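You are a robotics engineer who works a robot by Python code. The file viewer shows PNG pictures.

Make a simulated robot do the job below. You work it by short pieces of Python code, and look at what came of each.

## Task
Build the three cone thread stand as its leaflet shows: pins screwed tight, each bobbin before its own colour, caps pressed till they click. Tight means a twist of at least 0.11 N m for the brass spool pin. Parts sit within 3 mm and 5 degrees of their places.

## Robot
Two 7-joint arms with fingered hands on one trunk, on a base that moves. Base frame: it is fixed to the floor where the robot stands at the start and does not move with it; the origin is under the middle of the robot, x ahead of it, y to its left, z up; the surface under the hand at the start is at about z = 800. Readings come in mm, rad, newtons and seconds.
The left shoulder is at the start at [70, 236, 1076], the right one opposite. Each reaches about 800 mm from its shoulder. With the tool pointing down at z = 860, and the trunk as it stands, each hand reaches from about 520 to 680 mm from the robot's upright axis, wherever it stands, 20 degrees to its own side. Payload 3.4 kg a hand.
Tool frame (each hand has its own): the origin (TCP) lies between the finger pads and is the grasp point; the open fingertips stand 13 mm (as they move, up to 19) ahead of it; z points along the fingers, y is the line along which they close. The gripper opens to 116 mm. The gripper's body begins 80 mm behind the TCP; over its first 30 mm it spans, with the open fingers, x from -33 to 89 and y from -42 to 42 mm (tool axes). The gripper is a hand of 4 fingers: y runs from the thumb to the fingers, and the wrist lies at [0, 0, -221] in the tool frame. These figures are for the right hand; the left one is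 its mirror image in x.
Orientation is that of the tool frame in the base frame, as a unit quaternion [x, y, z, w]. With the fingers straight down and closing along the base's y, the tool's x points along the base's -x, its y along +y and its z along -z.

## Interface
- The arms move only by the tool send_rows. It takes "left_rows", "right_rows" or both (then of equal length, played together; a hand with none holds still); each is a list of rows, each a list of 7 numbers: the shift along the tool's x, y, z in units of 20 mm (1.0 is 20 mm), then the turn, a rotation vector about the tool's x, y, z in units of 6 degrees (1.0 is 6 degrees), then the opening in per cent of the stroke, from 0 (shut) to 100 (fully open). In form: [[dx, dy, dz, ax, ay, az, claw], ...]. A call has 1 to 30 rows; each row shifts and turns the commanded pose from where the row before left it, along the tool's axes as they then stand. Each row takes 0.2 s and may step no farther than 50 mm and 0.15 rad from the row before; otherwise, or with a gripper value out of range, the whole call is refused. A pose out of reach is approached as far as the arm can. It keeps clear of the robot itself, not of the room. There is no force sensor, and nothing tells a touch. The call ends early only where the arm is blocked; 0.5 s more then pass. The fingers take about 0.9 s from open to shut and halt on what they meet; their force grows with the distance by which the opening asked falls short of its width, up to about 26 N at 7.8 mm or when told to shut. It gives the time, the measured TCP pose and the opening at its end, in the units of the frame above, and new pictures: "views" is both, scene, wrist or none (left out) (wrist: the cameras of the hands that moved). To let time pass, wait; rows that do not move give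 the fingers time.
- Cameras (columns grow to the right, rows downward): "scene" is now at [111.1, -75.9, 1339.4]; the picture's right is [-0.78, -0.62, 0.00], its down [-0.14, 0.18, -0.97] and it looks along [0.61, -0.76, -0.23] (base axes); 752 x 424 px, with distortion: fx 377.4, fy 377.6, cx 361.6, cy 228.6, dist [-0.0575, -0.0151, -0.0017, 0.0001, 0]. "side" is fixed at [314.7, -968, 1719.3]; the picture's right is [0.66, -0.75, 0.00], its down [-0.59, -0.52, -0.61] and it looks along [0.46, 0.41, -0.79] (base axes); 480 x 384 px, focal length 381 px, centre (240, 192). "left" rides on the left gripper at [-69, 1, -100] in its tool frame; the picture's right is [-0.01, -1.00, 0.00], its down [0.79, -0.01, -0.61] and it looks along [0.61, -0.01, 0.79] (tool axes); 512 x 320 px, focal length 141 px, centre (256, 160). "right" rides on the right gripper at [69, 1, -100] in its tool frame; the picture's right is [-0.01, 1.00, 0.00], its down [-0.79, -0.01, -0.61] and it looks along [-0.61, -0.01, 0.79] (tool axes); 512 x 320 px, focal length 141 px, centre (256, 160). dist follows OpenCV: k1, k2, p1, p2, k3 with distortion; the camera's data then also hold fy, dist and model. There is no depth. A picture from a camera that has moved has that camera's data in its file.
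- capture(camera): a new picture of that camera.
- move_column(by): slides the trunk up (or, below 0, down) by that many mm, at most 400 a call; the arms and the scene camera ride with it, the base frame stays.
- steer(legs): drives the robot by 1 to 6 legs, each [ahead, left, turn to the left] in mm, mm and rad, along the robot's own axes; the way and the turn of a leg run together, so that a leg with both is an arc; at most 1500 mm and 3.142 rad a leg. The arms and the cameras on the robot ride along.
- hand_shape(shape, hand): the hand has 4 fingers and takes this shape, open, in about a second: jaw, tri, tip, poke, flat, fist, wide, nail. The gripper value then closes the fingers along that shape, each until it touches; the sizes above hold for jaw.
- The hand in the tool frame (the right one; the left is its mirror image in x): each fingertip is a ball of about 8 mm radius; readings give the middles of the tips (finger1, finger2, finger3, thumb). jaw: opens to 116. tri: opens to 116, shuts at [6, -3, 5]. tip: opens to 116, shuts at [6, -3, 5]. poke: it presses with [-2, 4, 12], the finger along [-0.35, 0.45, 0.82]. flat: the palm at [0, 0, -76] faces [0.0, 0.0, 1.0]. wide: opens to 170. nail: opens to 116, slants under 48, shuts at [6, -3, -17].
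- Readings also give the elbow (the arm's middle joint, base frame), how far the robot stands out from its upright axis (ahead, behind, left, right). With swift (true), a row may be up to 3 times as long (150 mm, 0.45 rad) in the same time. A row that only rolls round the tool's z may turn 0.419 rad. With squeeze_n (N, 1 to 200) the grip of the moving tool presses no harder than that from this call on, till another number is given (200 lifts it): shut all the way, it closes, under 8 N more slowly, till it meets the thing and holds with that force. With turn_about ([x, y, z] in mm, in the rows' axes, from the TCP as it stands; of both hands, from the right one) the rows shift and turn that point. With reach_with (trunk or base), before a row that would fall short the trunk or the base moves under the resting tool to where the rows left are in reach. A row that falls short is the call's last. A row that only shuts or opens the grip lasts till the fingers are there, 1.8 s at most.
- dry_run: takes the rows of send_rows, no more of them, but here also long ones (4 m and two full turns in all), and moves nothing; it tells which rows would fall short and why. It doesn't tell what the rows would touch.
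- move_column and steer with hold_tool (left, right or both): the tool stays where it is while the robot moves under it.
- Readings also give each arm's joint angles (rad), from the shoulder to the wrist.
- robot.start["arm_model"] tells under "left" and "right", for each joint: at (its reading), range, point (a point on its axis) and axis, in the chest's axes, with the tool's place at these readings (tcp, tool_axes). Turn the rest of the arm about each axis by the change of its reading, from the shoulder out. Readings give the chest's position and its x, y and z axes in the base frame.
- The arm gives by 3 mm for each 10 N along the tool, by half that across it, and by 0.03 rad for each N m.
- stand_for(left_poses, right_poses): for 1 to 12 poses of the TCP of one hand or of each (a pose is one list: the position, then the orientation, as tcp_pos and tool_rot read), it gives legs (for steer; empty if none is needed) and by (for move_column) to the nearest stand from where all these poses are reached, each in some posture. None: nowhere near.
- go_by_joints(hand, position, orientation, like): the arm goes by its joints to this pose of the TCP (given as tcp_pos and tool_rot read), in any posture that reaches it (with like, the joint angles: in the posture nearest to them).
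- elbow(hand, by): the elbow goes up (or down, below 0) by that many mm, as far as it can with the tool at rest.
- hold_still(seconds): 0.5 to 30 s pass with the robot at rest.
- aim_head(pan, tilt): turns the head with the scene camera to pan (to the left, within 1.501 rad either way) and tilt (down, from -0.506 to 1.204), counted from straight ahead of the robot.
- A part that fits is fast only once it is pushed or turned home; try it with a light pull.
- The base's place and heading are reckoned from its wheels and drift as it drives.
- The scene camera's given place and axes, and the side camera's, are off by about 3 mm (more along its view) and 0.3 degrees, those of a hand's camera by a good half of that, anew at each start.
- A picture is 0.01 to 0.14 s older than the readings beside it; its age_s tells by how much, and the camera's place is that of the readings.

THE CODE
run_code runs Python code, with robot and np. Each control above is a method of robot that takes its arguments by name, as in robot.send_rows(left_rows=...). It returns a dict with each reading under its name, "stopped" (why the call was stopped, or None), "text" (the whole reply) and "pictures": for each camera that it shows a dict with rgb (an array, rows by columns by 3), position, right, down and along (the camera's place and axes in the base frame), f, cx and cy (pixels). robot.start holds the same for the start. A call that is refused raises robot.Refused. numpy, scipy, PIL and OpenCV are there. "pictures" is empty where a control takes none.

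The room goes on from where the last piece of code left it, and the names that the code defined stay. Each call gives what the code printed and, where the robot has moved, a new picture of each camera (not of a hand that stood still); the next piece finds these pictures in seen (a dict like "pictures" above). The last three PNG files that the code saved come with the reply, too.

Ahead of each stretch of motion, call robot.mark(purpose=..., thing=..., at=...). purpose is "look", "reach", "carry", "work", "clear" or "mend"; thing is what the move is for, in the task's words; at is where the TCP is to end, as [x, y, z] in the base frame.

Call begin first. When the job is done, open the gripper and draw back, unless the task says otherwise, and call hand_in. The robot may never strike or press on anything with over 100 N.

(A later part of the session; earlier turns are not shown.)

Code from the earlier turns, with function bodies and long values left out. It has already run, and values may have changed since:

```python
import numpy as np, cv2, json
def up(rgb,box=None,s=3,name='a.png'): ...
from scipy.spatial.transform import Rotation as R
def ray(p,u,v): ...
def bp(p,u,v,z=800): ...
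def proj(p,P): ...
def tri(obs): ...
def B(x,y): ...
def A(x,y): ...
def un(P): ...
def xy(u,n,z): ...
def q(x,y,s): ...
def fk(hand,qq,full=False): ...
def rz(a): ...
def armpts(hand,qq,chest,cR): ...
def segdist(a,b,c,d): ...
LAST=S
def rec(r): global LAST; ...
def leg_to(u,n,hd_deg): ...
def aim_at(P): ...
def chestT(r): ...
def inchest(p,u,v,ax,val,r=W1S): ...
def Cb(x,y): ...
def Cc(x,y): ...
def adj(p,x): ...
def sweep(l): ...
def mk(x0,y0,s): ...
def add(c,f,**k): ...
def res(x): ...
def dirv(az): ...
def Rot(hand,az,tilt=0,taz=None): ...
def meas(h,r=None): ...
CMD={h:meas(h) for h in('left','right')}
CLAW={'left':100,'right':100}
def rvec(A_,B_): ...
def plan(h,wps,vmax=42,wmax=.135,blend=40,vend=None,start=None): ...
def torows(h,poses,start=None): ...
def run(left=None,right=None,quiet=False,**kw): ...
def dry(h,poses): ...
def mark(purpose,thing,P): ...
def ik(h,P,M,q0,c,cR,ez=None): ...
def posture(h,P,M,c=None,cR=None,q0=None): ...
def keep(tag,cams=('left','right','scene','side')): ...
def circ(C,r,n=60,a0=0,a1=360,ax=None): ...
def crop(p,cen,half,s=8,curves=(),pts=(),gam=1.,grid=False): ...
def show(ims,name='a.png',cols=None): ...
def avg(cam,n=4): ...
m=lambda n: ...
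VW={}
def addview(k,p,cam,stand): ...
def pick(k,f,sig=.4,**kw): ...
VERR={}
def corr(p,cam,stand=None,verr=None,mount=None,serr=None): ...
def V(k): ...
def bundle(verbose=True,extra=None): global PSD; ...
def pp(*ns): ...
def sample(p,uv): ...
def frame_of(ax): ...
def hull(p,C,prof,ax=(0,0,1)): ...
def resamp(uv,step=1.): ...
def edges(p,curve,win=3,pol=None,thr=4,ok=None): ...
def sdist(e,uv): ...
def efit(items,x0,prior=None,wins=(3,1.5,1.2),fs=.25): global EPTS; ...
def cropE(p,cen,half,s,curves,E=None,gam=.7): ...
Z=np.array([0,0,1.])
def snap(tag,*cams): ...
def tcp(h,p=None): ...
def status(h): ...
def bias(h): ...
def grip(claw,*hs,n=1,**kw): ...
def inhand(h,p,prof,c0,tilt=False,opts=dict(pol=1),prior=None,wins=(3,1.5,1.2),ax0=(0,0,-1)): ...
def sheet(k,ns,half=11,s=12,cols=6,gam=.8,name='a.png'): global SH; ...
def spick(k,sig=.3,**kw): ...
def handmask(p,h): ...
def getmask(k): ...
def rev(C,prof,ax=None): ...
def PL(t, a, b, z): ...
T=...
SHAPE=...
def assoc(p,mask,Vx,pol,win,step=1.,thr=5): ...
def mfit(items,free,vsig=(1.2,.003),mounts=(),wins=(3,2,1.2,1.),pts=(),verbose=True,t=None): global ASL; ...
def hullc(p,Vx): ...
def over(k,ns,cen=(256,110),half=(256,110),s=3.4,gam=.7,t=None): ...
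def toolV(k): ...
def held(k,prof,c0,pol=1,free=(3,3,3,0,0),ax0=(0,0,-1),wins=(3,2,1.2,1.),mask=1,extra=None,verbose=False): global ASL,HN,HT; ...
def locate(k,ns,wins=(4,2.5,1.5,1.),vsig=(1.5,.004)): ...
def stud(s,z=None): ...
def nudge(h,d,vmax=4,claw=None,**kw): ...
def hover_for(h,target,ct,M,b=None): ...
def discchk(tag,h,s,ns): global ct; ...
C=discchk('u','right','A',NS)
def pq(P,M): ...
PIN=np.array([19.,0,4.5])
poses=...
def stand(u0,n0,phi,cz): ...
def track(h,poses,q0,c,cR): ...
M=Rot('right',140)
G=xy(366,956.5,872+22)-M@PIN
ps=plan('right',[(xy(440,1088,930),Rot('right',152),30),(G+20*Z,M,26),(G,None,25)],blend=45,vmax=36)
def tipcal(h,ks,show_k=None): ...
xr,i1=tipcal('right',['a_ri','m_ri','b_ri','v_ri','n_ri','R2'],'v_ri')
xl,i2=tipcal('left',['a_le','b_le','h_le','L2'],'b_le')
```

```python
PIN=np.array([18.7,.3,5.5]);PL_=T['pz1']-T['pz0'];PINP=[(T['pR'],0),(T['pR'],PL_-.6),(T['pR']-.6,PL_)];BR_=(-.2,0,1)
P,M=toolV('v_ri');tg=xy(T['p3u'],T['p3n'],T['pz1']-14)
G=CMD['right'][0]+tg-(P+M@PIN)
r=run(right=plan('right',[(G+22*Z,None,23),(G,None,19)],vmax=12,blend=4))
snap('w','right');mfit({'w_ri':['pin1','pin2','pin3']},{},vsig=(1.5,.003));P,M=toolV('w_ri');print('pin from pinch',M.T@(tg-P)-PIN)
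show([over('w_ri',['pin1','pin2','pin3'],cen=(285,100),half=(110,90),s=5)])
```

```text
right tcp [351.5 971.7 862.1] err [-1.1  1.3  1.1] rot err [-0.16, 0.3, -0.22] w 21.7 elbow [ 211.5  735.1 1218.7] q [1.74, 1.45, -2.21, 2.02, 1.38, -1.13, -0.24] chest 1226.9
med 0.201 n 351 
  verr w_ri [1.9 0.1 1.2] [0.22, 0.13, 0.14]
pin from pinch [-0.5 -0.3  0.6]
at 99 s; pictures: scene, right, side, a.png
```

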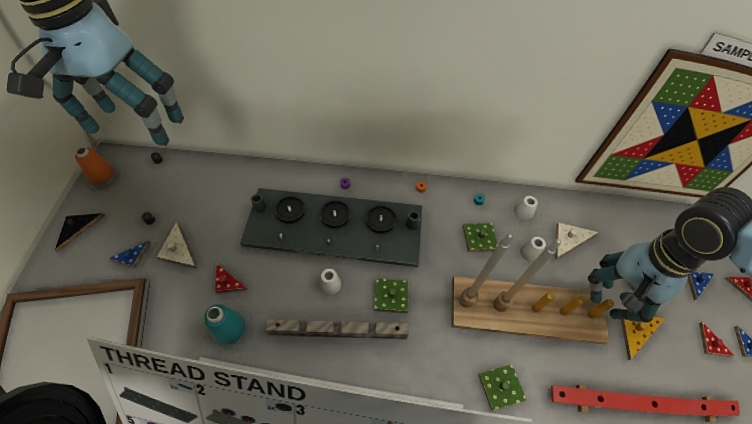

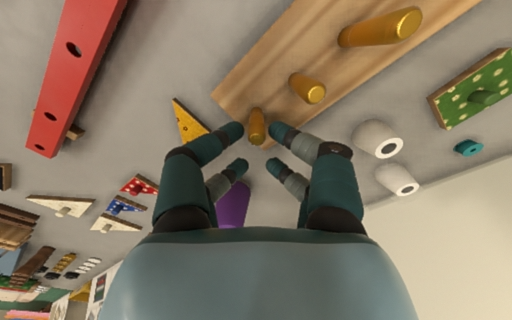

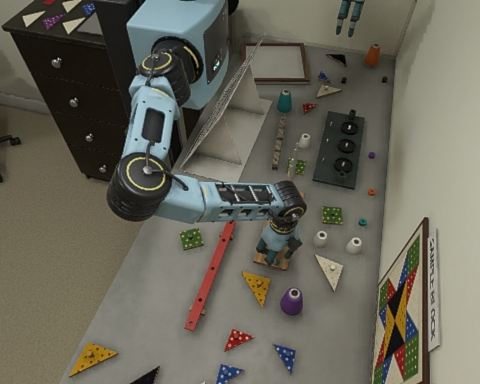

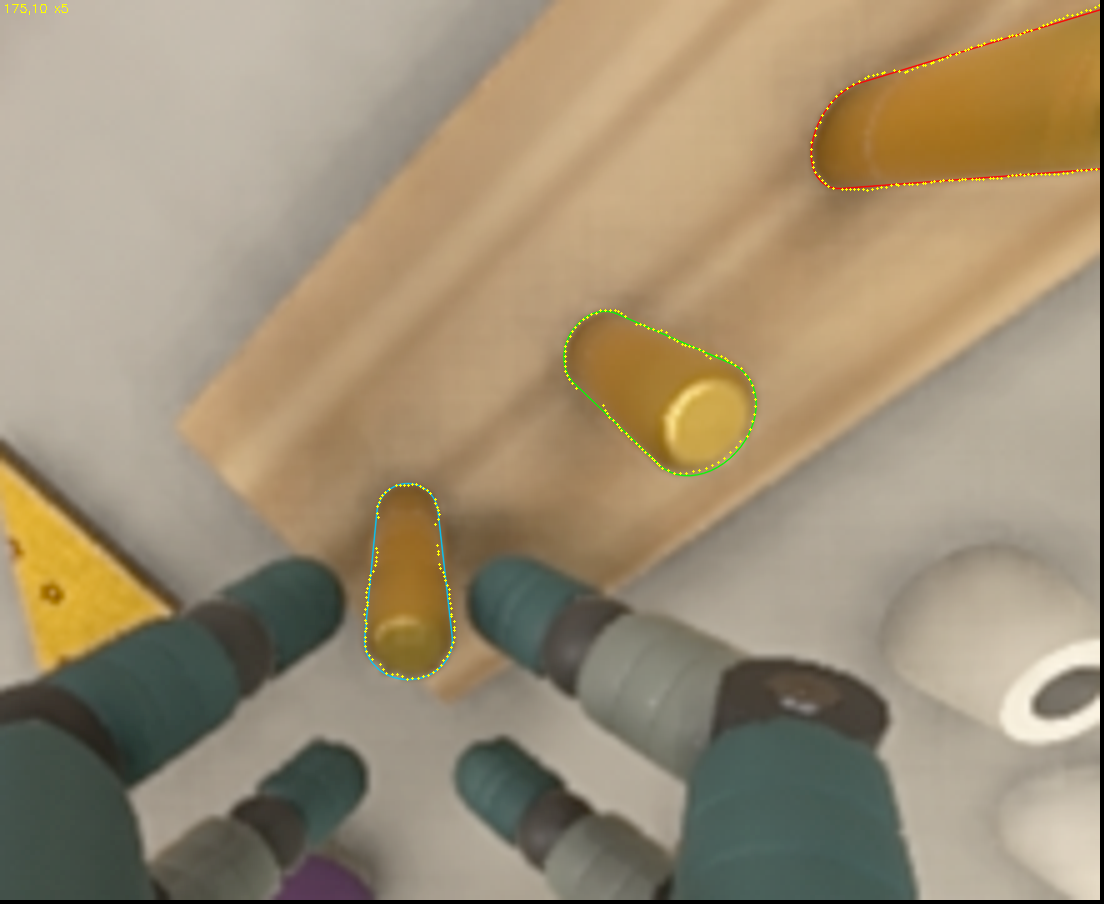

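```python
r=grip(0,'right',squeeze_n=16);print(LAST['right_fingertips'])
mark('carry','brass spool pin',CMD['right'][0]+28*Z)
r=nudge('right',28*Z,vmax=8);print(LAST['right_fingertips'])
snap('x','right')
ct=np.array([18.2,0,5.5+.6+PL_-14])
C,a,ct,at=held('x_ri',PINP,ct,pol=BR_,free=(3,3,1,5,5),mask=0,wins=(2.5,1.5,1.2));print(ct,np.degrees(at[:2]))
show([cropE(V('x_ri'),(256,130),(50,45),10,[hullc(V('x_ri'),SHAPE['held'][0](HT))],ASL[0][2],.8)])
```

```text
right tcp [351.6 971.7 862. ] err [-1.   1.2  0.9] rot err [-0.18, 0.28, -0.24] w 4.8 elbow [ 211.5  735.1 1218.7] q [1.74, 1.45, -2.21, 2.02, 1.37, -1.13, -0.24] chest 1226.9
[[19.1, 13.0, 6.0], [-19.2, 4.6, 3.6], [-18.3, -6.4, 3.7], [19.1, -11.1, 3.6]]
right tcp [352.8 972.6 889.9] err [0.2 2.1 0.8] rot err [-0.11, 0.27, -0.27] w 5.0 elbow [ 206.   720.8 1217.9] q [1.77, 1.49, -2.16, 2.06, 1.4, -1.22, -0.25] chest 1226.9
[[19.1, 12.2, 4.8], [-19.2, 4.6, 3.6], [-18.3, -6.4, 3.7], [19.1, -11.1, 3.6]]
[17.5 -0.5 50.9] [0.5 1.6]
at 102 s; pictures: scene, right, side, a.png
```

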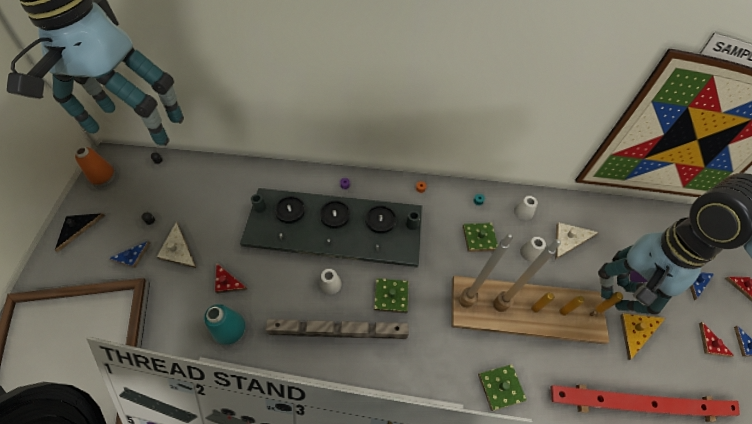

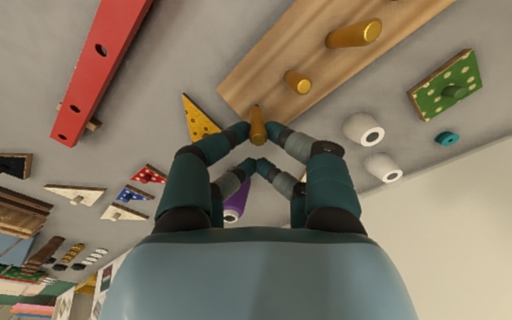

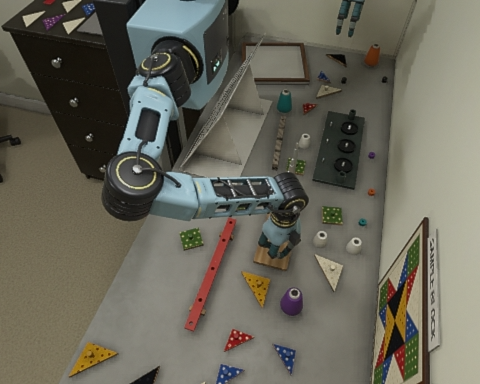

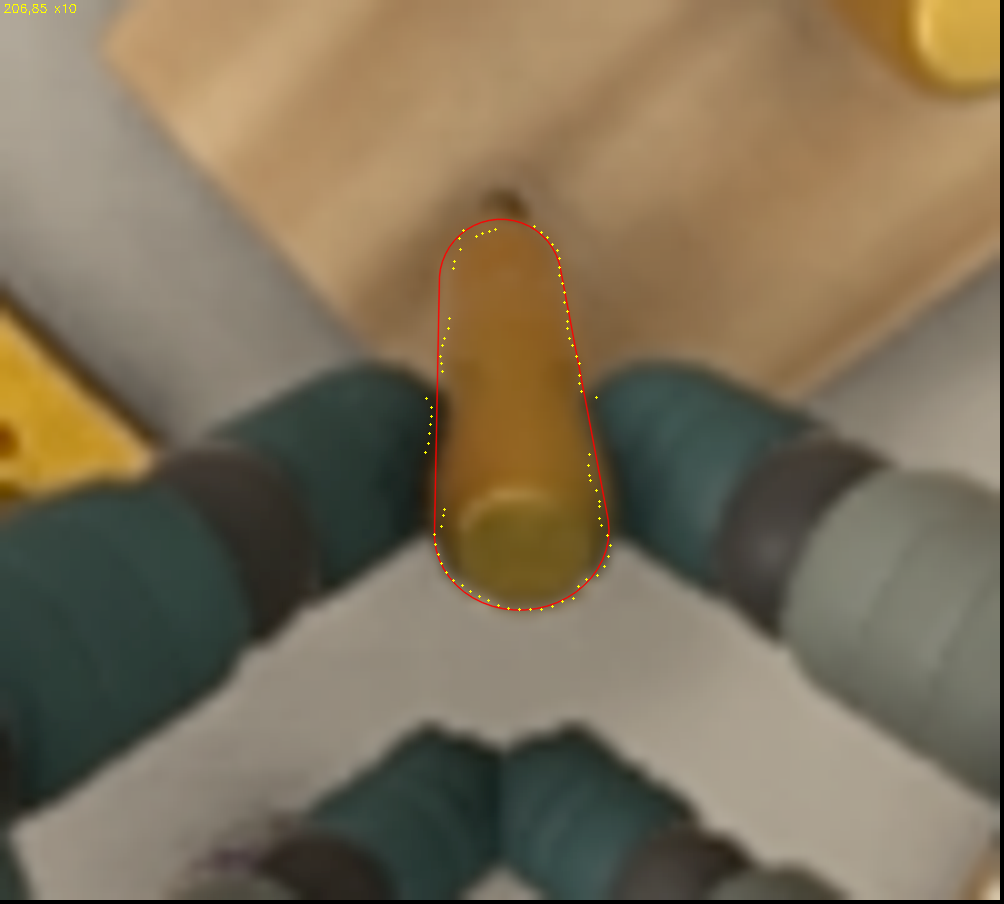

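```python
def align(az,at):   # hand orientation with camera azimuth az that stands tool axis at upright
    M=Rot('right',az);a=M@at;ax=np.cross(a,Z);s=np.linalg.norm(ax)
    return (R.from_rotvec(ax/s*np.arcsin(s)).as_matrix()@M) if s>1e-6 else M
M=Rot('right',312);G=stud('A')+9*Z-M@ct+xy(-.3,-.8,-.8)
mark('carry','brass spool pin onto the right stud',G)
ps=plan('right',[(xy(360,985,912),None),(xy(430,1088,912),Rot('right',165)),(xy(600,1098,912),Rot('right',245)),(G*[1,1,0]+910*Z,M),(G,None)],blend=30,vmax=32)
print(dry('right',ps).split('\n')[0],len(ps))
r=run(right=ps)
for i,s in enumerate('ABC'): SHAPE['rim'+s]=(lambda t,i=i,s=s:rev(PL(t,(i-1)*t['sp']+t['d'+s+'u'],t['d'+s+'n'],t['pH']),[(t['dR'],0),(t['dR'],t['dH'])]),1);T['d'+s+'u']=0.;T['d'+s+'n']=0.
def pinchk(tag,s,ns,free=(3,3,.7,4,4)):
    global ct,at
    snap(tag,'right');k=tag+'_ri';locate(k,ns);i1=over(k,ns,s=3)
    C,a,ct,at=held(k,PINP,ct,pol=(1,0,-1) and (-1,0,1),free=free,mask=0,wins=(2,1.5,1.2),ax0=at);print('pin',un(C),ct,np.degrees(at[:2]),'world tilt',np.degrees(un(a)[:2]),'to go',un(stud(s)-C))
    show([i1],'b.png');p=V(k)
    show([crop(p,(256,120),(36,40),10,gam=.7),cropE(p,(256,120),(36,40),10,[hullc(p,SHAPE['held'][0](HT)),circ(C,3.3),hullc(p,SHAPE['stud'+s][0](T)),circ(stud(s,T['pH']+T['dH']),T['dR'])],ASL[0][2],.7)]);return C
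NS=['plate','studB','studC','pegA','pegB','pegC','sockC','sockA']
C=pinchk('y','A',NS)
```

```text
every row is in reach 27
right tcp [ 752.8 1082.9  889.5] err [ 1.9 -0.2  0.7] rot err [0.01, -0.08, 0.25] w 5.0 elbow [ 495.6  941.2 1199.8] q [1.5, 0.08, -1.86, 1.21, 1.61, -1.27, -2.7] chest 1227.2
 locate y_ri [-0.6  1.1  0.4] [0.06, -0.04, -0.08] {'plate': 97, 'sockA': 29}
pin [ 740.  1095.3  839. ] [16.9 -0.1 51. ] [1.1 1.3] world tilt [-1.8 -0.2] to go [-1.4  0.7 -9.3]
at 109 s; pictures: scene, right, side, b.png, a.png
```

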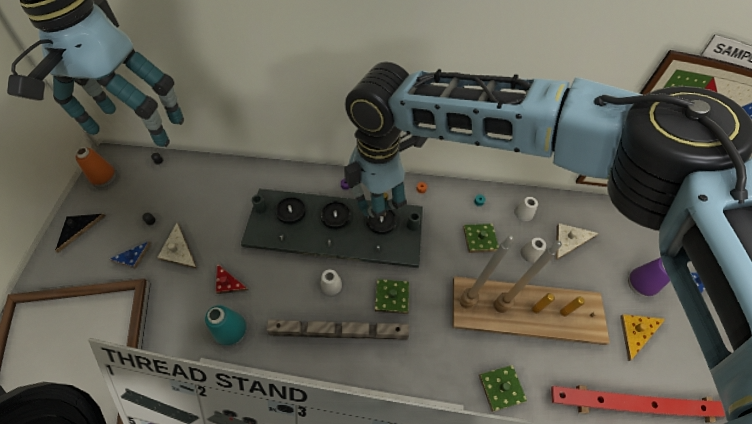

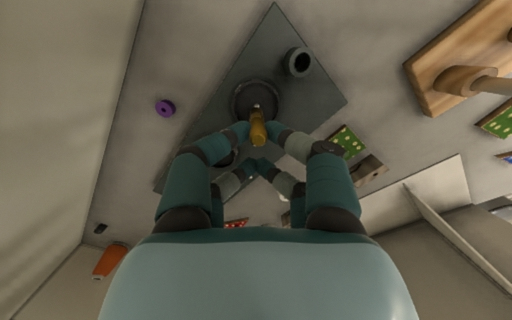

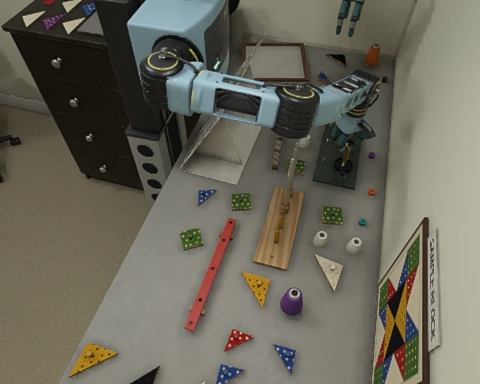

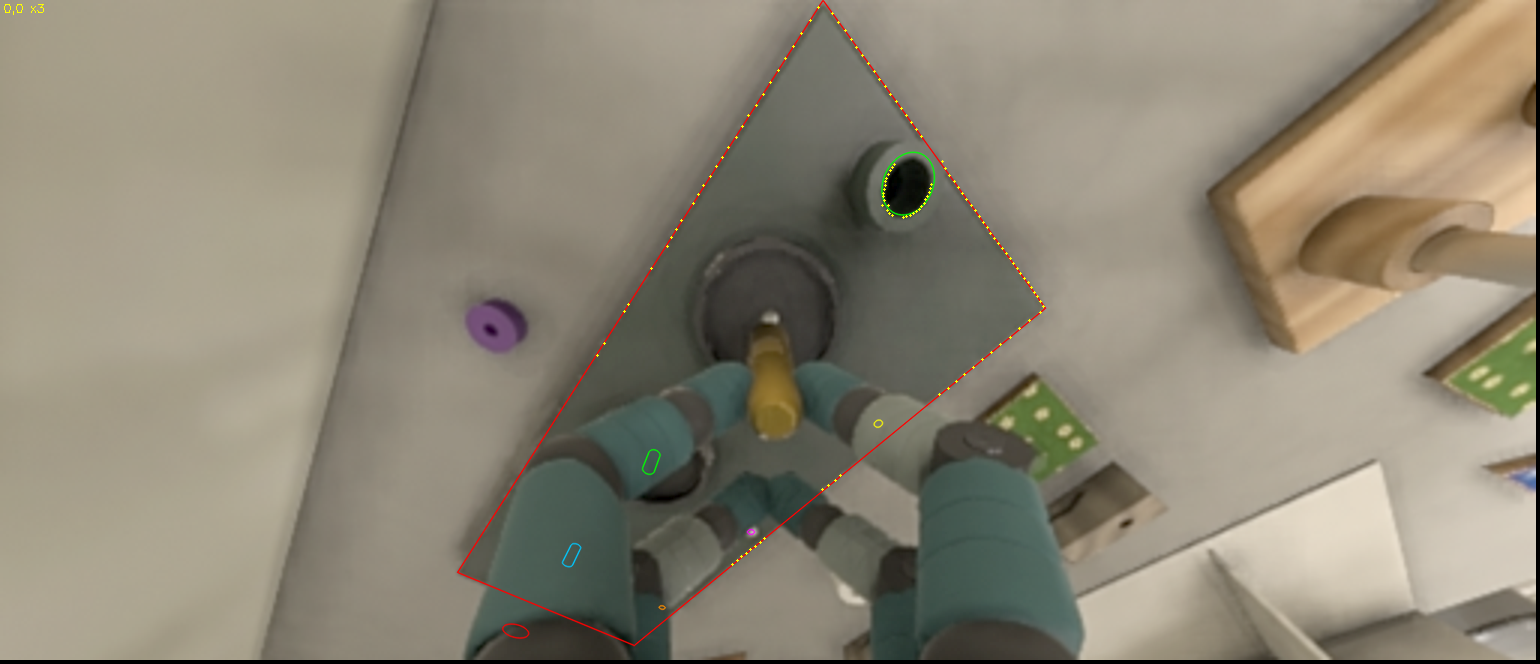

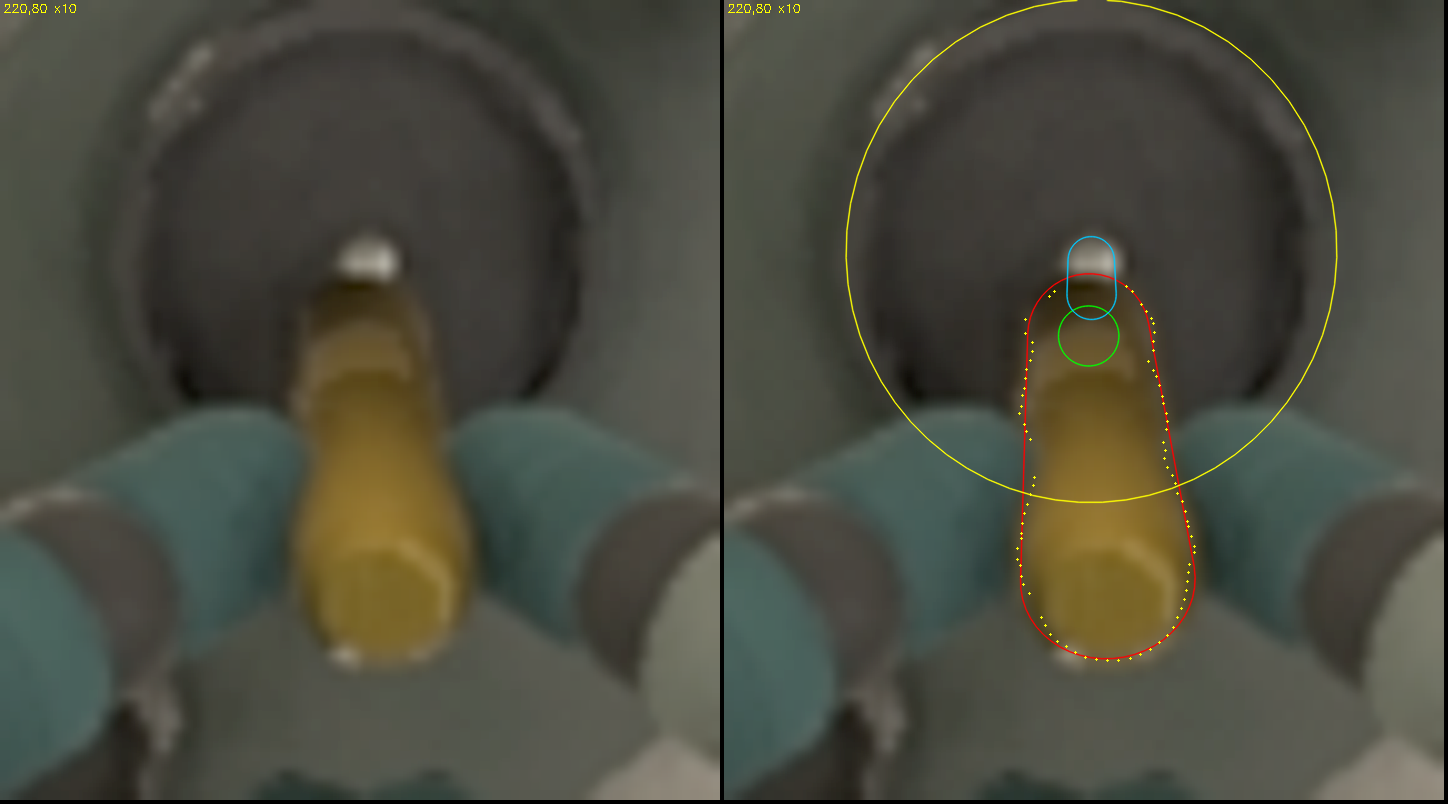

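```python
def about(h,pivot,Rw,d=0):
    P,M=CMD[h];return pivot+Rw@(P-pivot)+d,Rw@M
def upright(a,f=1.):
    ax=np.cross(a,Z);s=np.linalg.norm(ax);return R.from_rotvec(f*ax/max(s,1e-9)*np.arcsin(s)).as_matrix()
P,M=toolV('y_ri');a=M@at;piv=CMD['right'][0]+(C-P)
P1,M1=about('right',piv,upright(a,.8),xy(-1.2,.55,0))
r=run(right=plan('right',[(P1-6*Z,M1),(P1-13.3*Z,None)],vmax=2.5,blend=.5))
C=pinchk('z','A',NS,free=(3,3,2,4,4))
```

```text
right tcp [ 750.9 1084.9  879.1] err [-0.1  1.1  3.9] rot err [0.11, 0.38, 0.22] w 5.1 elbow [ 501.1  936.3 1194.2] q [1.48, 0.04, -1.88, 1.16, 1.6, -1.27, -2.71] chest 1227.3
 locate z_ri [ 0.1  0.1 -0.6] [0.19, -0.03, -0.14] {'plate': 119, 'pegB': 6, 'sockA': 30}
pin [ 738.  1095.8  827.8] [16.1 -0.2 51.3] [1.5 1.5] world tilt [-0.5 -0.2] to go [0.6 0.3 1.9]
at 111 s; pictures: scene, right, side, b.png, a.png
```

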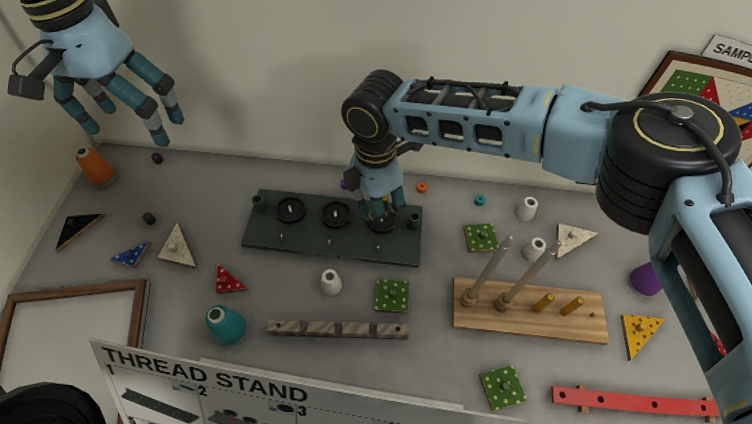

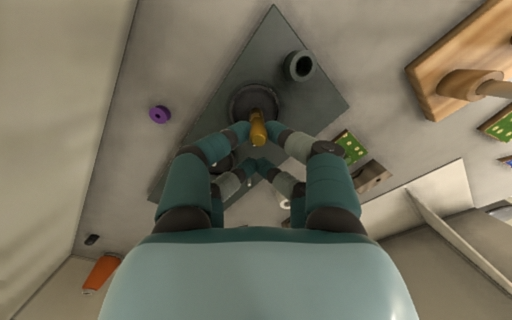

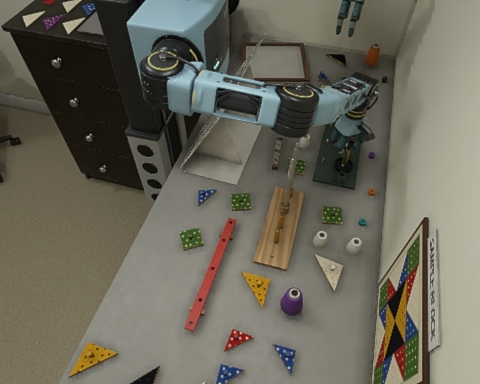

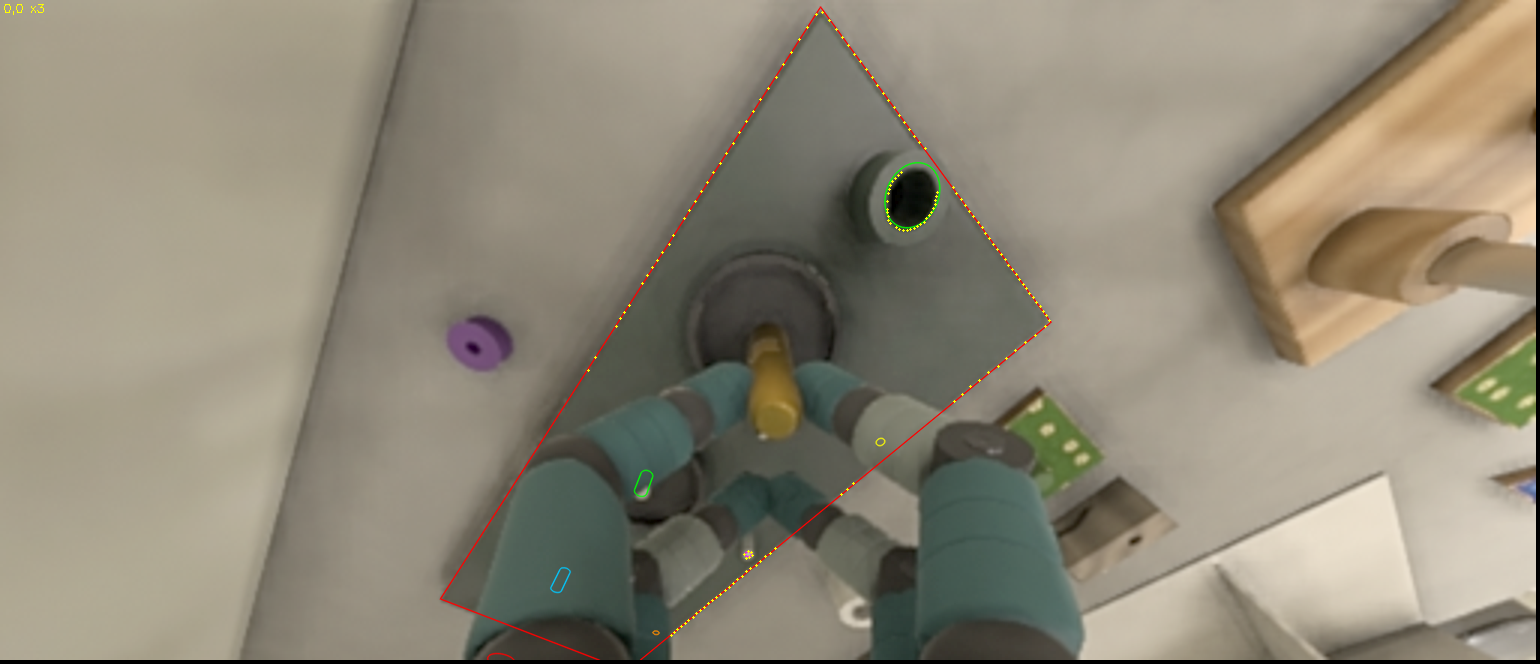

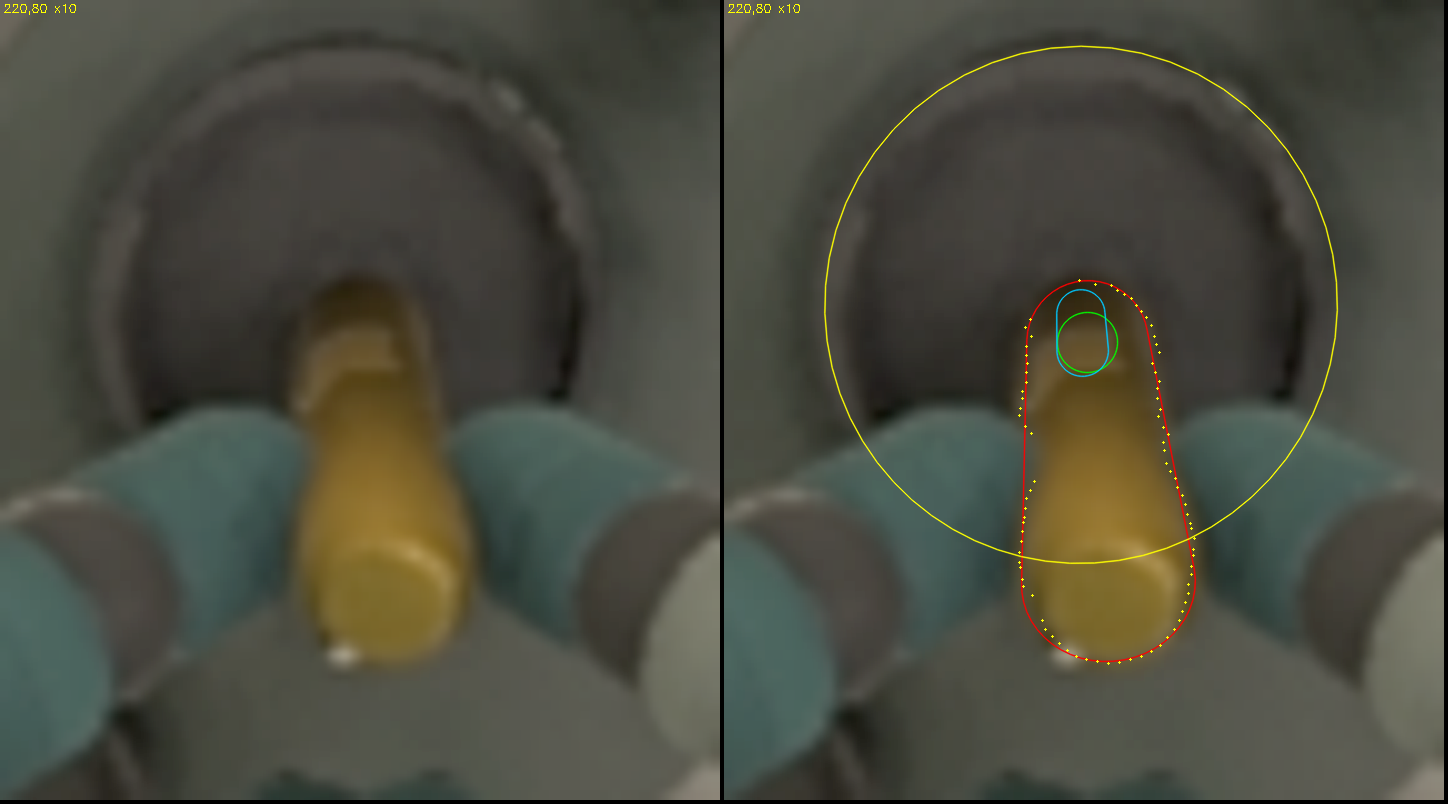

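```python
z0=toolV('z_ri')[0][2]
r=nudge('right',xy(.2,.1,-2.5),vmax=2)
C=pinchk('aa','A',NS,free=(3,3,2,4,4));print('tool z',z0,toolV('aa_ri')[0][2],CMD['right'][0][2])
snap('aa','scene','side')
show([crop(V('aa_sc'),stud('A'),24,14,gam=.6,curves=[hullc(V('aa_sc'),rev(C,PINP))]),crop(V('aa_si'),stud('A'),24,14,gam=.6)],'b.png')
```

```text
right tcp [ 751.7 1085.4  878.2] err [0.5 1.4 5.6] rot err [0.01, 0.51, 0.23] w 5.3 elbow [ 504.7  938.  1191. ] q [1.48, 0.04, -1.88, 1.15, 1.59, -1.28, -2.71] chest 1227.8
 locate aa_ri [ 0.  -0.1 -0.5] [0.2, -0.06, -0.17] {'plate': 117, 'pegB': 6, 'sockA': 31}
pin [ 738.3 1095.7  827. ] [16.2  0.3 51.4] [0.9 0.8] world tilt [ 0.5 -0.1] to go [0.3 0.3 2.7]
tool z 878.6969330900145 878.0043742030608 872.6592954762812
at 112 s; pictures: scene, side, a.png, b.png
```

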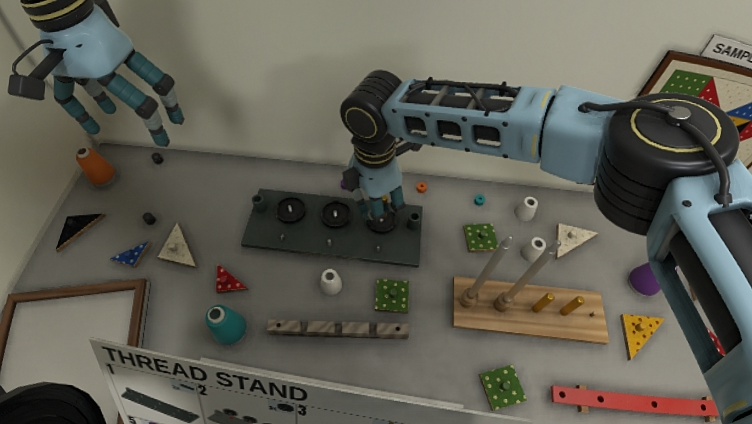

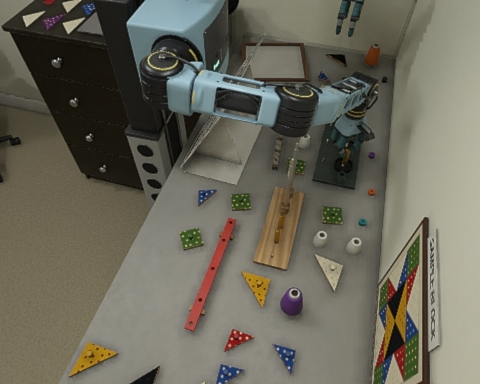

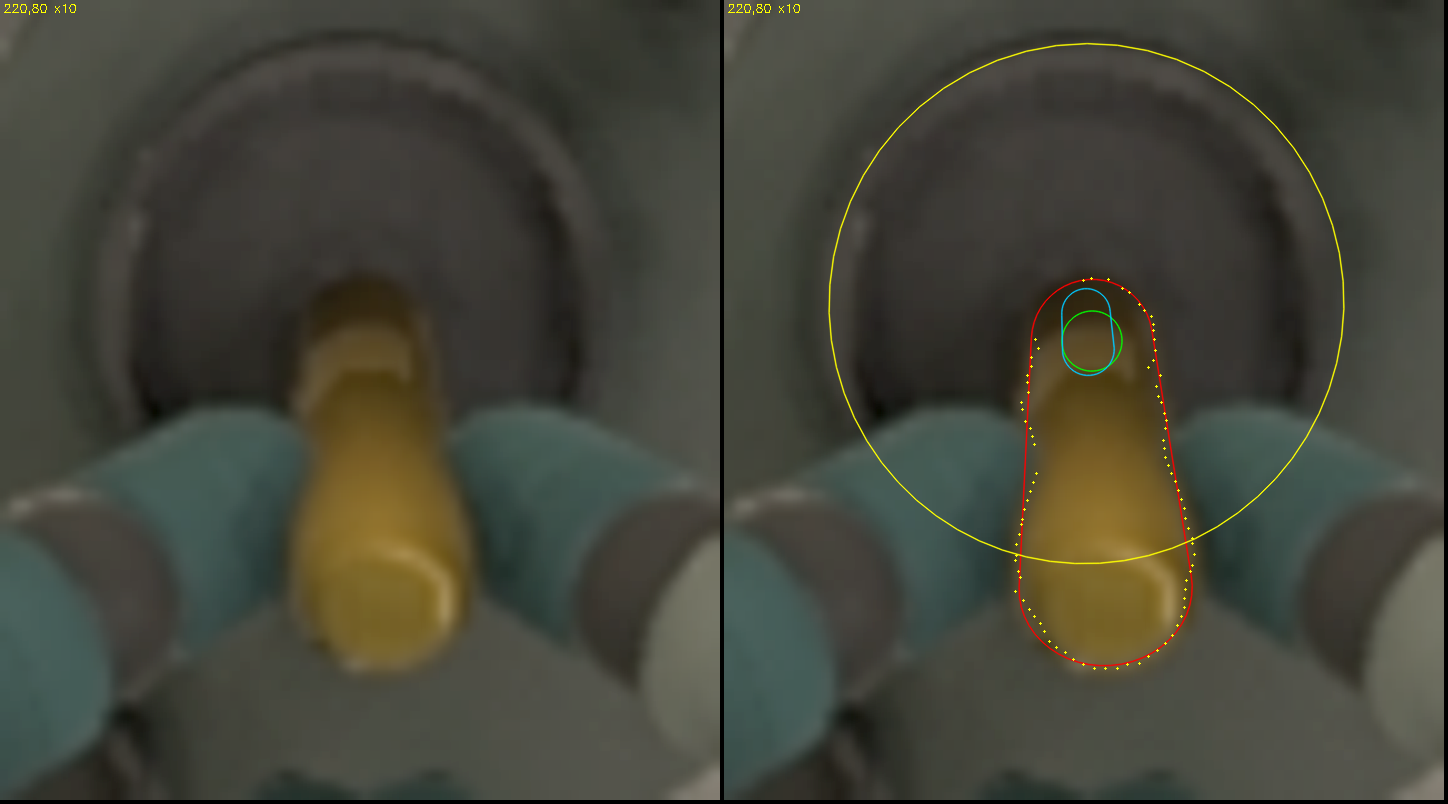

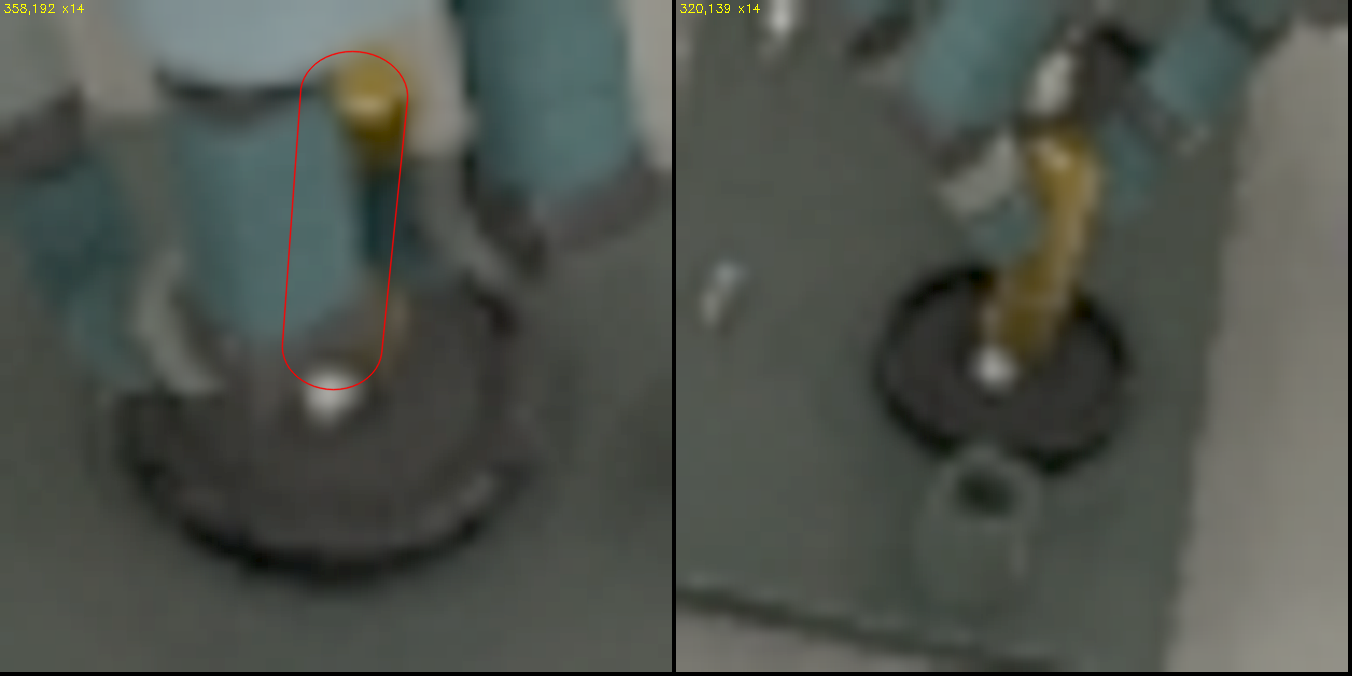

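```python
VERR['aa_si']=VERR['h_si'].copy()
ims=[]
for k in('aa_sc','aa_si'):
    mfit({k:['plate','rimA','rimB','rimC','pegA','pegB','pegC','studB','studC']},{},vsig=(2,.004),wins=(3,2,1.2,1),verbose=True)
    p=V(k);ims+=[crop(p,stud('A',40),22,16,gam=.55),crop(p,stud('A',40),22,16,gam=.55,curves=[hullc(p,rev(C,PINP)),hullc(p,SHAPE['studA'][0](T)),hullc(p,SHAPE['rimA'][0](T)),hullc(p,SHAPE['sockA'][0](T))])]
show(ims,cols=2)
```

```text
med 0.275 n 312 
  verr aa_sc [ 0.5  1.  -2.1] [-0.12, -0.1, -0.06]
med 0.162 n 166 
  verr aa_si [-0.2 -0.3 -0.4] [0.03, -0.0, -0.03]
at 112 s; pictures: a.png
```

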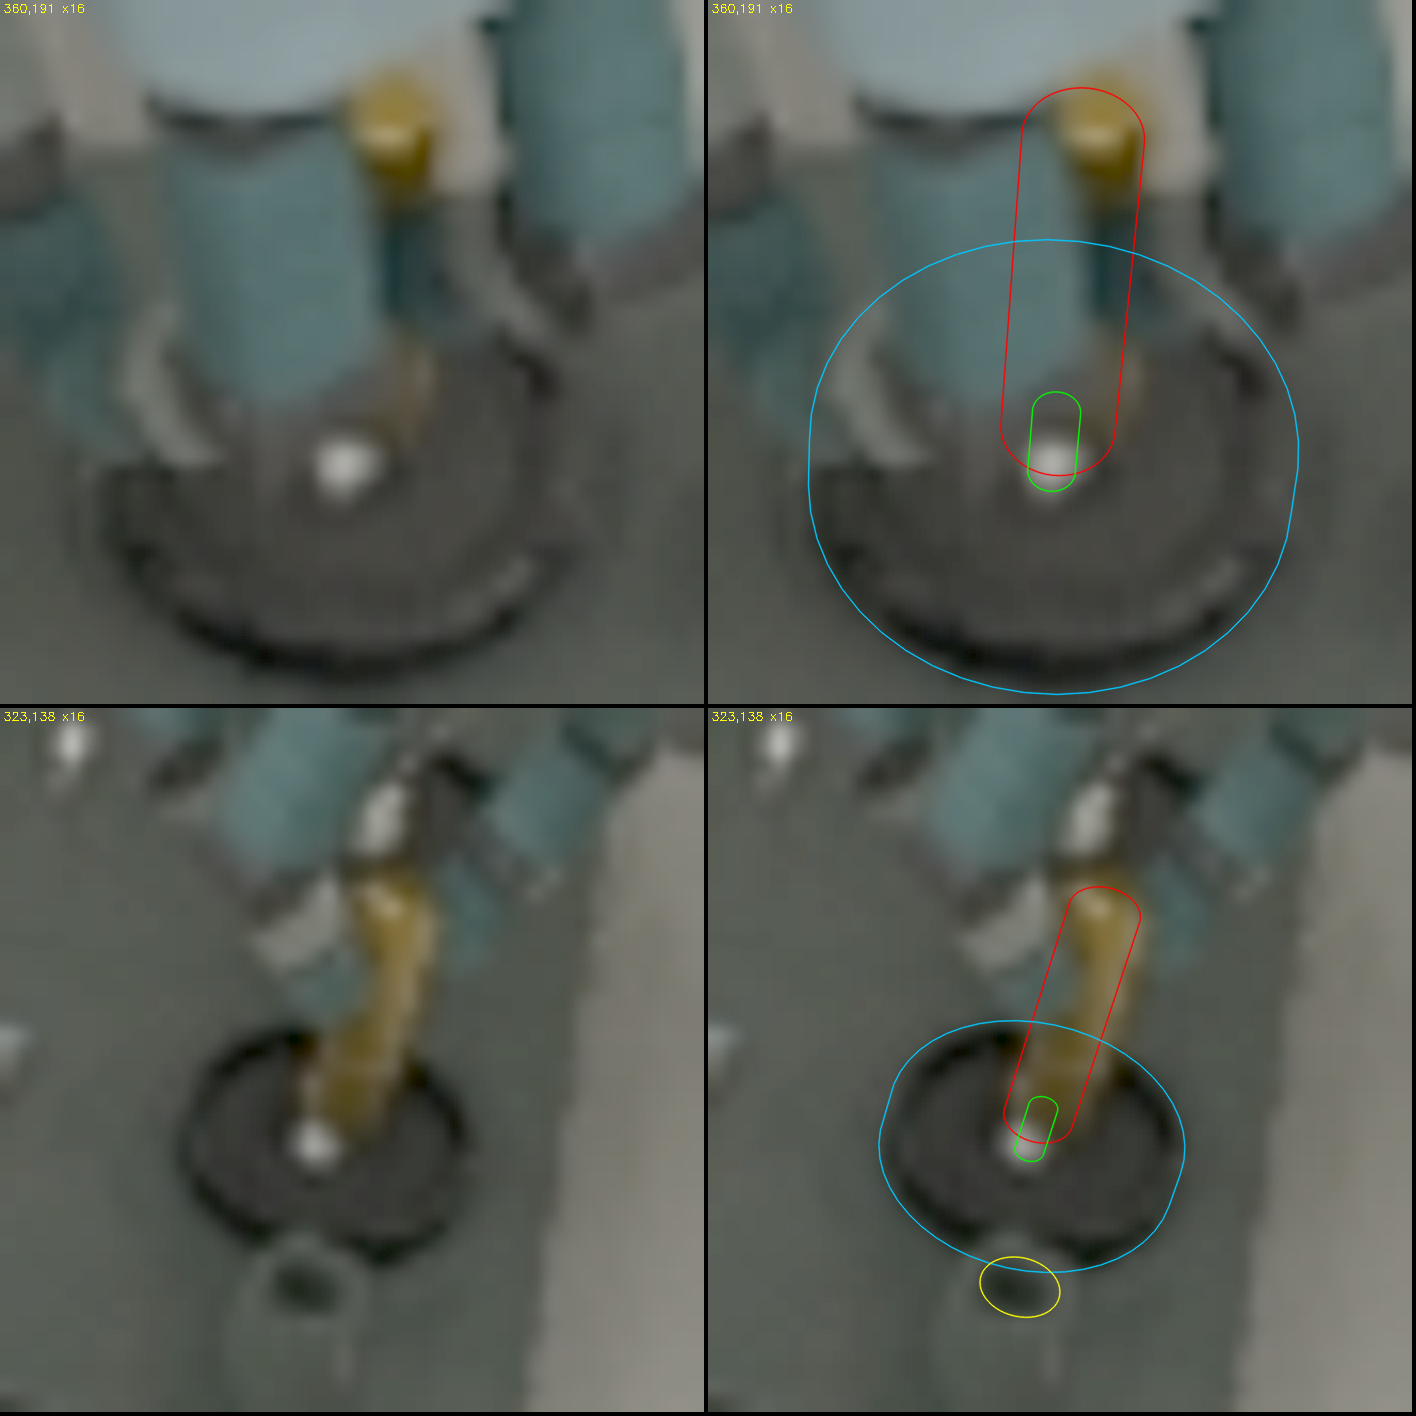

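```python
def screwposes(h,piv,deg,dz=0,claw=None,step=.145,start=None):
    P0,M0=start or CMD[h];tot=np.radians(abs(deg))/step;n=1
    while True:
        v=np.array([min(1,.5*(i+1),.4*(n-i)) for i in range(n)])
        if v.sum()>=tot:break
        n+=1
    out=[]
    for s in np.cumsum(v)/v.sum():
        Rw=rz(-np.radians(deg)*s);out.append((piv+Rw@(P0-piv)+dz*s*Z,Rw@M0,CLAW[h] if claw is None else claw))
    return out
P,M=toolV('aa_ri');PIV=CMD['right'][0]+(stud('A')-P)*[1,1,0]+M@[.7,0,0]
print('pivot in tool',CMD['right'][1].T@(PIV-CMD['right'][0]))
mark('work','screw the brass spool pin tight',CMD['right'][0])
r=run(right=screwposes('right',PIV,130,0),squeeze_n=26)
print(LAST['right_fingertips'])
C=pinchk('ab','A',NS,free=(3,3,2,4,4));print('tool z',toolV('ab_ri')[0][2],CMD['right'][0][2])
```

```text
pivot in tool [18.   0.9  0.3]
right tcp [ 737.4 1116.8  872.4] err [ 0.5  3.5 -0.3] rot err [-0.12, 0.04, -0.19] w 5.8 elbow [ 503.7  940.5 1193. ] q [1.5, 0.04, -1.92, 1.02, 1.72, -1.22, -0.61] chest 1223.2
[[19.1, 12.2, 4.8], [-19.3, 4.3, 3.5], [-19.0, -6.2, 3.4], [19.1, -11.1, 3.6]]
 locate ab_ri [-0.  -1.7  0.9] [0.2, -0.0, 0.1] {'plate': 232, 'studB': 32, 'studC': 39, 'pegA': 18, 'pegB': 15, 'pegC': 18, 'sockC': 37, 'sockA': 40}
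pin [ 737.8 1097.2  821.8] [16.6 -0.4 51.6] [0.8 1.8] world tilt [0.5 0.4] to go [ 0.8 -1.1  7.9]
tool z 873.0491055673672 872.6592954762812
at 116 s; pictures: scene, right, side, b.png, a.png
```

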